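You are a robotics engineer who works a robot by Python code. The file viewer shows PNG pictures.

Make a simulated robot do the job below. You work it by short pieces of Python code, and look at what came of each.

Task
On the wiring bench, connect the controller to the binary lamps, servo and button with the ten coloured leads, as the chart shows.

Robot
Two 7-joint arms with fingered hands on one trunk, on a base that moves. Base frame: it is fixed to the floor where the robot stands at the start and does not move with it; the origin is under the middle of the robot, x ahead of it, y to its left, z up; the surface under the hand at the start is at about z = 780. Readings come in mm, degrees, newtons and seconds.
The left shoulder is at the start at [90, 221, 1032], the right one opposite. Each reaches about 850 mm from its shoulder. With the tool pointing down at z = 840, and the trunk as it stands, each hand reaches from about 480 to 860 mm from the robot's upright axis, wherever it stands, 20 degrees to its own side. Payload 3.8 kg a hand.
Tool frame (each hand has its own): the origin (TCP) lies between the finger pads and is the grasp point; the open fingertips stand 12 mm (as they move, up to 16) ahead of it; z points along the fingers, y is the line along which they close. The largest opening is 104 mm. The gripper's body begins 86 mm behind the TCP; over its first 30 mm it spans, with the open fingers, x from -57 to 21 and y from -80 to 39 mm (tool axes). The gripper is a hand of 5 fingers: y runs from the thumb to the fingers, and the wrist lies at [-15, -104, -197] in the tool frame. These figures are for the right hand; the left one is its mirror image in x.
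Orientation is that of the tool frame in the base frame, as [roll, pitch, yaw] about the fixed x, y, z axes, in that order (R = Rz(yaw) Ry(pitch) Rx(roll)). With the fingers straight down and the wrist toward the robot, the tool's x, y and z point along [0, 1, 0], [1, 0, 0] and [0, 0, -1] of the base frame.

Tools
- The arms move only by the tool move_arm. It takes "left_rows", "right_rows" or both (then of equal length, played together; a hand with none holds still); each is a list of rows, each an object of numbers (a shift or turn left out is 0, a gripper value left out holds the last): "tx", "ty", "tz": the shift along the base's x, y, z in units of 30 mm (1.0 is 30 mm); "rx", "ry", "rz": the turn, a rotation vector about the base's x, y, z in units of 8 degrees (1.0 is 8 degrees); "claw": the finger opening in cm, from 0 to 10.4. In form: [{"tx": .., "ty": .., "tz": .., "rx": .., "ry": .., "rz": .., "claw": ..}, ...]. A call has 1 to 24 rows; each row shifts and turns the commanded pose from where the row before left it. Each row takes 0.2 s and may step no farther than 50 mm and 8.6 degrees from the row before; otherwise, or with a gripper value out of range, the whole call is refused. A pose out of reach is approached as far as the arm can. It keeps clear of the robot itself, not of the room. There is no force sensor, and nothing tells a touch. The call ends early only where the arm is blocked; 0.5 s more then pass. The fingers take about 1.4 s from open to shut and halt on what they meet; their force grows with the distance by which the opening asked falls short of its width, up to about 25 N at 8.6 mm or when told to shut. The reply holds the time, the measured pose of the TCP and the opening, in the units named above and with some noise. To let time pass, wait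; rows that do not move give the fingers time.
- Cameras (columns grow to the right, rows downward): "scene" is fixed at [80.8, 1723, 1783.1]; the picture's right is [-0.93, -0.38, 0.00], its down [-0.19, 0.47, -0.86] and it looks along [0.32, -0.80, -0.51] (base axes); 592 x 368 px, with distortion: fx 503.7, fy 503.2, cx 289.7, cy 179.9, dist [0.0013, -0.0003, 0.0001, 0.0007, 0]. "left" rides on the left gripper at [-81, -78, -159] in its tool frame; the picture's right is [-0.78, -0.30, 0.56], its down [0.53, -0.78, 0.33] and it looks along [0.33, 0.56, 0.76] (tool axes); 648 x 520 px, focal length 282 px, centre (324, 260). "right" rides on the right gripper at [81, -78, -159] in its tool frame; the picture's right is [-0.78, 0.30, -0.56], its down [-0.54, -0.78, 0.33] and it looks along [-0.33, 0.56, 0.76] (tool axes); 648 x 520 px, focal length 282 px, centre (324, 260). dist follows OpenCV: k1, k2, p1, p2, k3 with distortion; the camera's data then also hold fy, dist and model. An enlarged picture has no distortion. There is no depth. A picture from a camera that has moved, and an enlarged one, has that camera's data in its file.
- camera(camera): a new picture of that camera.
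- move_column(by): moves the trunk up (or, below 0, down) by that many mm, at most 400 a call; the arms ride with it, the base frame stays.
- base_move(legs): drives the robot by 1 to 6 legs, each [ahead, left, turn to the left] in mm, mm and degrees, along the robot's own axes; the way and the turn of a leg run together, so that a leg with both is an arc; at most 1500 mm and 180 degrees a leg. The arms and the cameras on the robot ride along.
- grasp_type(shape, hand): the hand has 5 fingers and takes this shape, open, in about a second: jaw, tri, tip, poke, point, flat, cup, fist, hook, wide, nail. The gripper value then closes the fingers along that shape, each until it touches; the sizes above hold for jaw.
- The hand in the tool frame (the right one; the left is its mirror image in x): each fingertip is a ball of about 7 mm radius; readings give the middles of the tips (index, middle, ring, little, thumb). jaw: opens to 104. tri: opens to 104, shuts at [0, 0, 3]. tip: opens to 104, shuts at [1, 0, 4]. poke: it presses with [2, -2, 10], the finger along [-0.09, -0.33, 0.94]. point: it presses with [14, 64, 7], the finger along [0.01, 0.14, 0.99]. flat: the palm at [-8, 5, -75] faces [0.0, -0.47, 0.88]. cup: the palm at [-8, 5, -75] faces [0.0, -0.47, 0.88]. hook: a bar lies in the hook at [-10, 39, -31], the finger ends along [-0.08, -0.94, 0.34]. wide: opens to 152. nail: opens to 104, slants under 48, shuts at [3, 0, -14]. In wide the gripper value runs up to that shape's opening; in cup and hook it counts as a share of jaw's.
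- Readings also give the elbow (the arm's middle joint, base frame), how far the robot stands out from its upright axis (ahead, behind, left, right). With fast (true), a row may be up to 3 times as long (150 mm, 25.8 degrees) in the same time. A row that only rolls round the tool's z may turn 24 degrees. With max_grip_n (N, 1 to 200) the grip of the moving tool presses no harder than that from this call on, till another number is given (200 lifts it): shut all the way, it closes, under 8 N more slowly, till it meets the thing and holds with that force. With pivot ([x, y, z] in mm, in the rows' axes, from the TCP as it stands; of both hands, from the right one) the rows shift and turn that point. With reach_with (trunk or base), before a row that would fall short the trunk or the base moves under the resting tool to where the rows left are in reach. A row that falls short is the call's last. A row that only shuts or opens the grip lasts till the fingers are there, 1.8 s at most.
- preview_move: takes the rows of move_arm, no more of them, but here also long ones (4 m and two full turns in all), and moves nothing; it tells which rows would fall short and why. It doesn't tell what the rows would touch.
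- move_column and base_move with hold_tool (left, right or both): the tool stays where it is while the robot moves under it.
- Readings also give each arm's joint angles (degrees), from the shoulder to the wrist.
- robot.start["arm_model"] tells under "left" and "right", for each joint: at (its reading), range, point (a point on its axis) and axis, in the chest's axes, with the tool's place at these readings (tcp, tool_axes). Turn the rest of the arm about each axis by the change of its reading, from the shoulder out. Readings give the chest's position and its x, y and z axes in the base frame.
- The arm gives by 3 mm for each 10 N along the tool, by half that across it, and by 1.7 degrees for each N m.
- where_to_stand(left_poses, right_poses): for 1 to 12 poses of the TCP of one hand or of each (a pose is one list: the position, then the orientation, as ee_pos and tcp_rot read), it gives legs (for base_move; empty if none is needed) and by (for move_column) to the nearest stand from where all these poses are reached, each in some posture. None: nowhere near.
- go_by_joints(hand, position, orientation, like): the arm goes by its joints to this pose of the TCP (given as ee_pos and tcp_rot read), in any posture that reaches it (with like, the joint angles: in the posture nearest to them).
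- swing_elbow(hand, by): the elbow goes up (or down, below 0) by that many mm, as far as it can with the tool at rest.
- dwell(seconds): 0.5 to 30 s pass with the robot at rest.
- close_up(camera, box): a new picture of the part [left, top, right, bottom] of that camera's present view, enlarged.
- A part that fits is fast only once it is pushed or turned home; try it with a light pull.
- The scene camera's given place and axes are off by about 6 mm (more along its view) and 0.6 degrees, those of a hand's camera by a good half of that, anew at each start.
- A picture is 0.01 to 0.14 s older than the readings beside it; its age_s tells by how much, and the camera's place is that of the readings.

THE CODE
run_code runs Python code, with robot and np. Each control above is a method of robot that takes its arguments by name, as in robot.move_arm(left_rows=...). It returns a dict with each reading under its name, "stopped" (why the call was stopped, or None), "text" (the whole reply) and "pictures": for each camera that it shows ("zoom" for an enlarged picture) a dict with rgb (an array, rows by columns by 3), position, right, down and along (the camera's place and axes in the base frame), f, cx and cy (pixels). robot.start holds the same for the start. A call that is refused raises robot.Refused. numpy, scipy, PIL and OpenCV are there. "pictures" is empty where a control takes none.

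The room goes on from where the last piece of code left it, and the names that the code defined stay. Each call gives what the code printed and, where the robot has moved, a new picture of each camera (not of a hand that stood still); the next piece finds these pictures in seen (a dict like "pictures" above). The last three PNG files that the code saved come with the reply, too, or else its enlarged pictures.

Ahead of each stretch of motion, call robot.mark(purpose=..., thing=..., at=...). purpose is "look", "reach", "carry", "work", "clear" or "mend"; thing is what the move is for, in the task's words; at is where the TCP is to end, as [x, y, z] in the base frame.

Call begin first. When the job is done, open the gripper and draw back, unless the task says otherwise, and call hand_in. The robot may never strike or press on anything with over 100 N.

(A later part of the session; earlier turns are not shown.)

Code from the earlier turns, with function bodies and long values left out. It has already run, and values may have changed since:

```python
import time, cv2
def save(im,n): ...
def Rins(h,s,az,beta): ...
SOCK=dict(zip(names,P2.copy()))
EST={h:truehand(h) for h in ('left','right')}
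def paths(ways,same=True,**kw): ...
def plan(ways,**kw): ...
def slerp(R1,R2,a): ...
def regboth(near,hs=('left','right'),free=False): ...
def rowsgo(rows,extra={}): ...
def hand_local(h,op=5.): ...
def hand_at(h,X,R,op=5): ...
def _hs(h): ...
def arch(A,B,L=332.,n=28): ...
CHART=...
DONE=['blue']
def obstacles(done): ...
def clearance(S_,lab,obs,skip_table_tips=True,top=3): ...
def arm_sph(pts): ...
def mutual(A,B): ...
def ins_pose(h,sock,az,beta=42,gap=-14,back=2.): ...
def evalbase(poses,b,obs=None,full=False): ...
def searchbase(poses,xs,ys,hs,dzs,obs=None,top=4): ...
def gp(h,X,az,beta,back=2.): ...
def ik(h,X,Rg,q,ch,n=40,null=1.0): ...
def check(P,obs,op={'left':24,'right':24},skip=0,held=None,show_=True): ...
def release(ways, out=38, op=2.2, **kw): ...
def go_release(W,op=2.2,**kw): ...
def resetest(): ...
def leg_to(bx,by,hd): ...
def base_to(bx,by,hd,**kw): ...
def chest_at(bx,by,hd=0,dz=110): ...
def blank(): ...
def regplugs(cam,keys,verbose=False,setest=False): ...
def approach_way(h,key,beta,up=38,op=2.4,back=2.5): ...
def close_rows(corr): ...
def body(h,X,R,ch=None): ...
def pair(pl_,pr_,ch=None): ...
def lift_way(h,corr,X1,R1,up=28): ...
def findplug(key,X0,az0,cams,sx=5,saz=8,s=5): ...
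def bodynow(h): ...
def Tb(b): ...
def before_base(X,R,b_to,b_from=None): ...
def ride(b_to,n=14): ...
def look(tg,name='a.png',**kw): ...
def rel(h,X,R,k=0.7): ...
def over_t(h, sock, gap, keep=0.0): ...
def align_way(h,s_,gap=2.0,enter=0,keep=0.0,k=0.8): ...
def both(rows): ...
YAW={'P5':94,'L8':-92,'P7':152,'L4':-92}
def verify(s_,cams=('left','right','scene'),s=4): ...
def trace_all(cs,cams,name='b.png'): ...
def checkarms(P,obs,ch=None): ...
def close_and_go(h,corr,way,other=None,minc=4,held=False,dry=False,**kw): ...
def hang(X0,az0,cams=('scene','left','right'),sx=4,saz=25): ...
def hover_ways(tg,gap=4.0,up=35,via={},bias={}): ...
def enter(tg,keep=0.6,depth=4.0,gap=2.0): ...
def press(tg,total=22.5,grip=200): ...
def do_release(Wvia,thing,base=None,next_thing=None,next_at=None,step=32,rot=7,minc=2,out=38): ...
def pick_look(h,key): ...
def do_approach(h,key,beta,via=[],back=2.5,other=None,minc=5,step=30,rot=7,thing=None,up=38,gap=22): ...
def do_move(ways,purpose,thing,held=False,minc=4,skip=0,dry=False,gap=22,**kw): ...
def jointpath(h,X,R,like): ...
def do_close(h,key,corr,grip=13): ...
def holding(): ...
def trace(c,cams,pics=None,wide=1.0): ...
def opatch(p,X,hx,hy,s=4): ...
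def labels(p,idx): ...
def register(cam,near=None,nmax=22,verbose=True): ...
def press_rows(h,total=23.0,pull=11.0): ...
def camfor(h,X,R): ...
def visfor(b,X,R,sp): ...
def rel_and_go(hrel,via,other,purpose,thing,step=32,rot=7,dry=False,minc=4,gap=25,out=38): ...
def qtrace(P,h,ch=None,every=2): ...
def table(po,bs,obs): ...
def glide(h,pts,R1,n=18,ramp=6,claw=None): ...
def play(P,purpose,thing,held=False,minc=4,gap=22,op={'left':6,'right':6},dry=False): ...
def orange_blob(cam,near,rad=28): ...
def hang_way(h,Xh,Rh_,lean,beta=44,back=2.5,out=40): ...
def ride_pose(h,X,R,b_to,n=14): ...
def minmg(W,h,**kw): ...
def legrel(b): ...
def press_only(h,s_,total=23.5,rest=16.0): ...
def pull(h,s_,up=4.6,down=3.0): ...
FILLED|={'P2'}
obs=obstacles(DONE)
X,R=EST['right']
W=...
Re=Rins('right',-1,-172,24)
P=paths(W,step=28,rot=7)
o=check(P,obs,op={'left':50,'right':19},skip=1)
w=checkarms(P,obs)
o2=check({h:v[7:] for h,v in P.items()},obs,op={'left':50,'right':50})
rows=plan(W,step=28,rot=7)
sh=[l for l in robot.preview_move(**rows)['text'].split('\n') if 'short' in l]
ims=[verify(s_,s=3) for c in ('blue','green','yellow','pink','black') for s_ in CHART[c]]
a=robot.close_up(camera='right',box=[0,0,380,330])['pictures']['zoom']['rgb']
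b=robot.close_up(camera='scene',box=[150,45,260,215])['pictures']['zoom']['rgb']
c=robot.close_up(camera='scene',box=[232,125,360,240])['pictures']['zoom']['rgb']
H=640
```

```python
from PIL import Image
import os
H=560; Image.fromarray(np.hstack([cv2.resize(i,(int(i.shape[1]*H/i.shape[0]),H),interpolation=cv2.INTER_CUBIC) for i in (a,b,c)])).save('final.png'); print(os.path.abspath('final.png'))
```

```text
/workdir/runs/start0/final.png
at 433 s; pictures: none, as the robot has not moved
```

View /workdir/runs/start0/final.png

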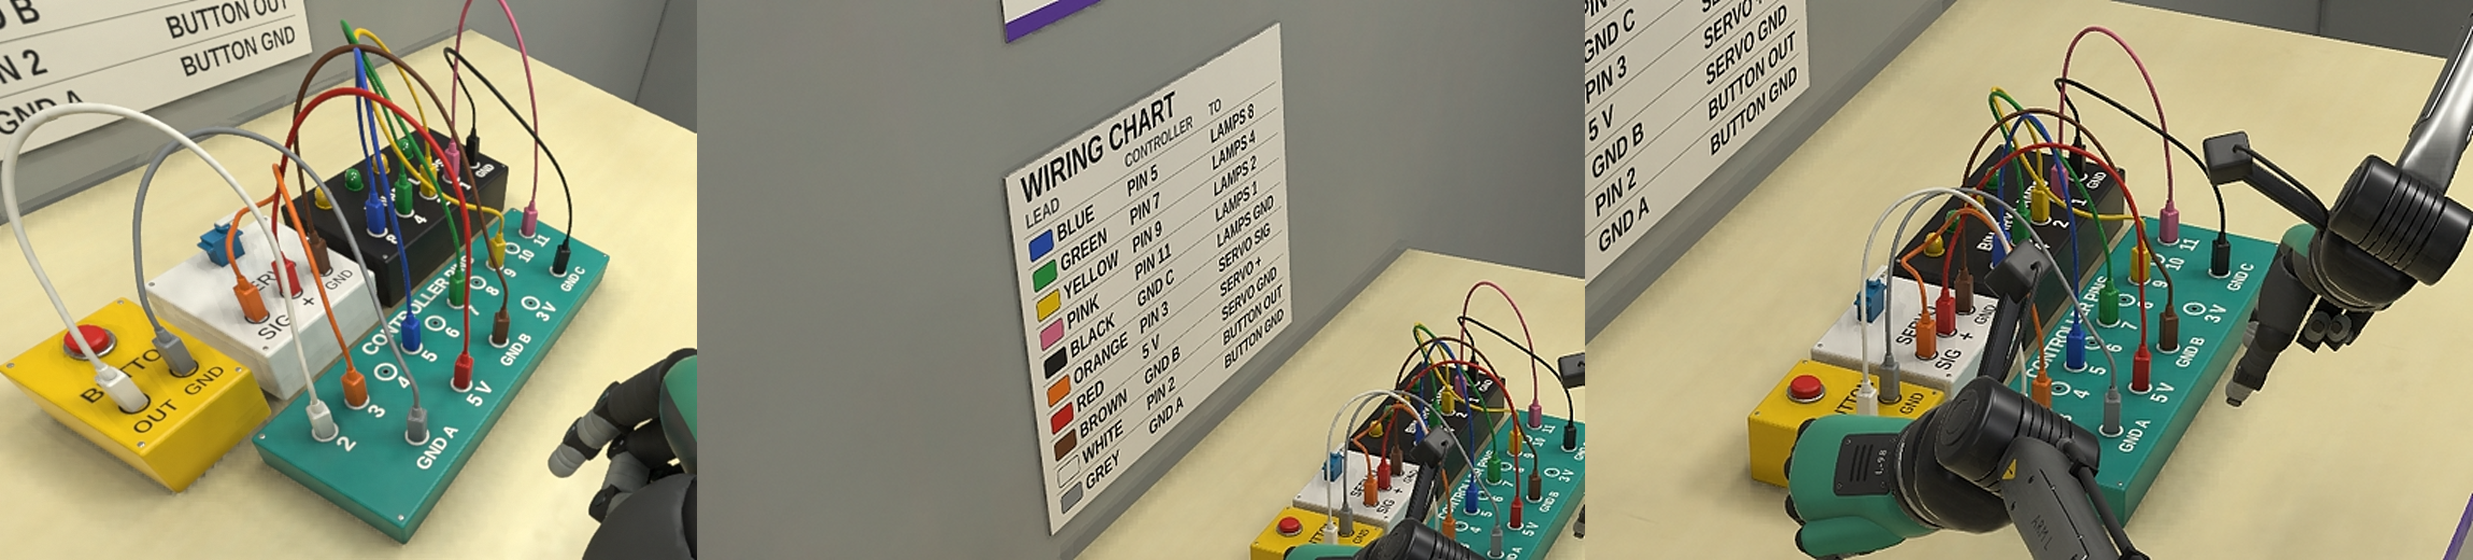

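Request:
hand_in()

```text
Handed in.
```

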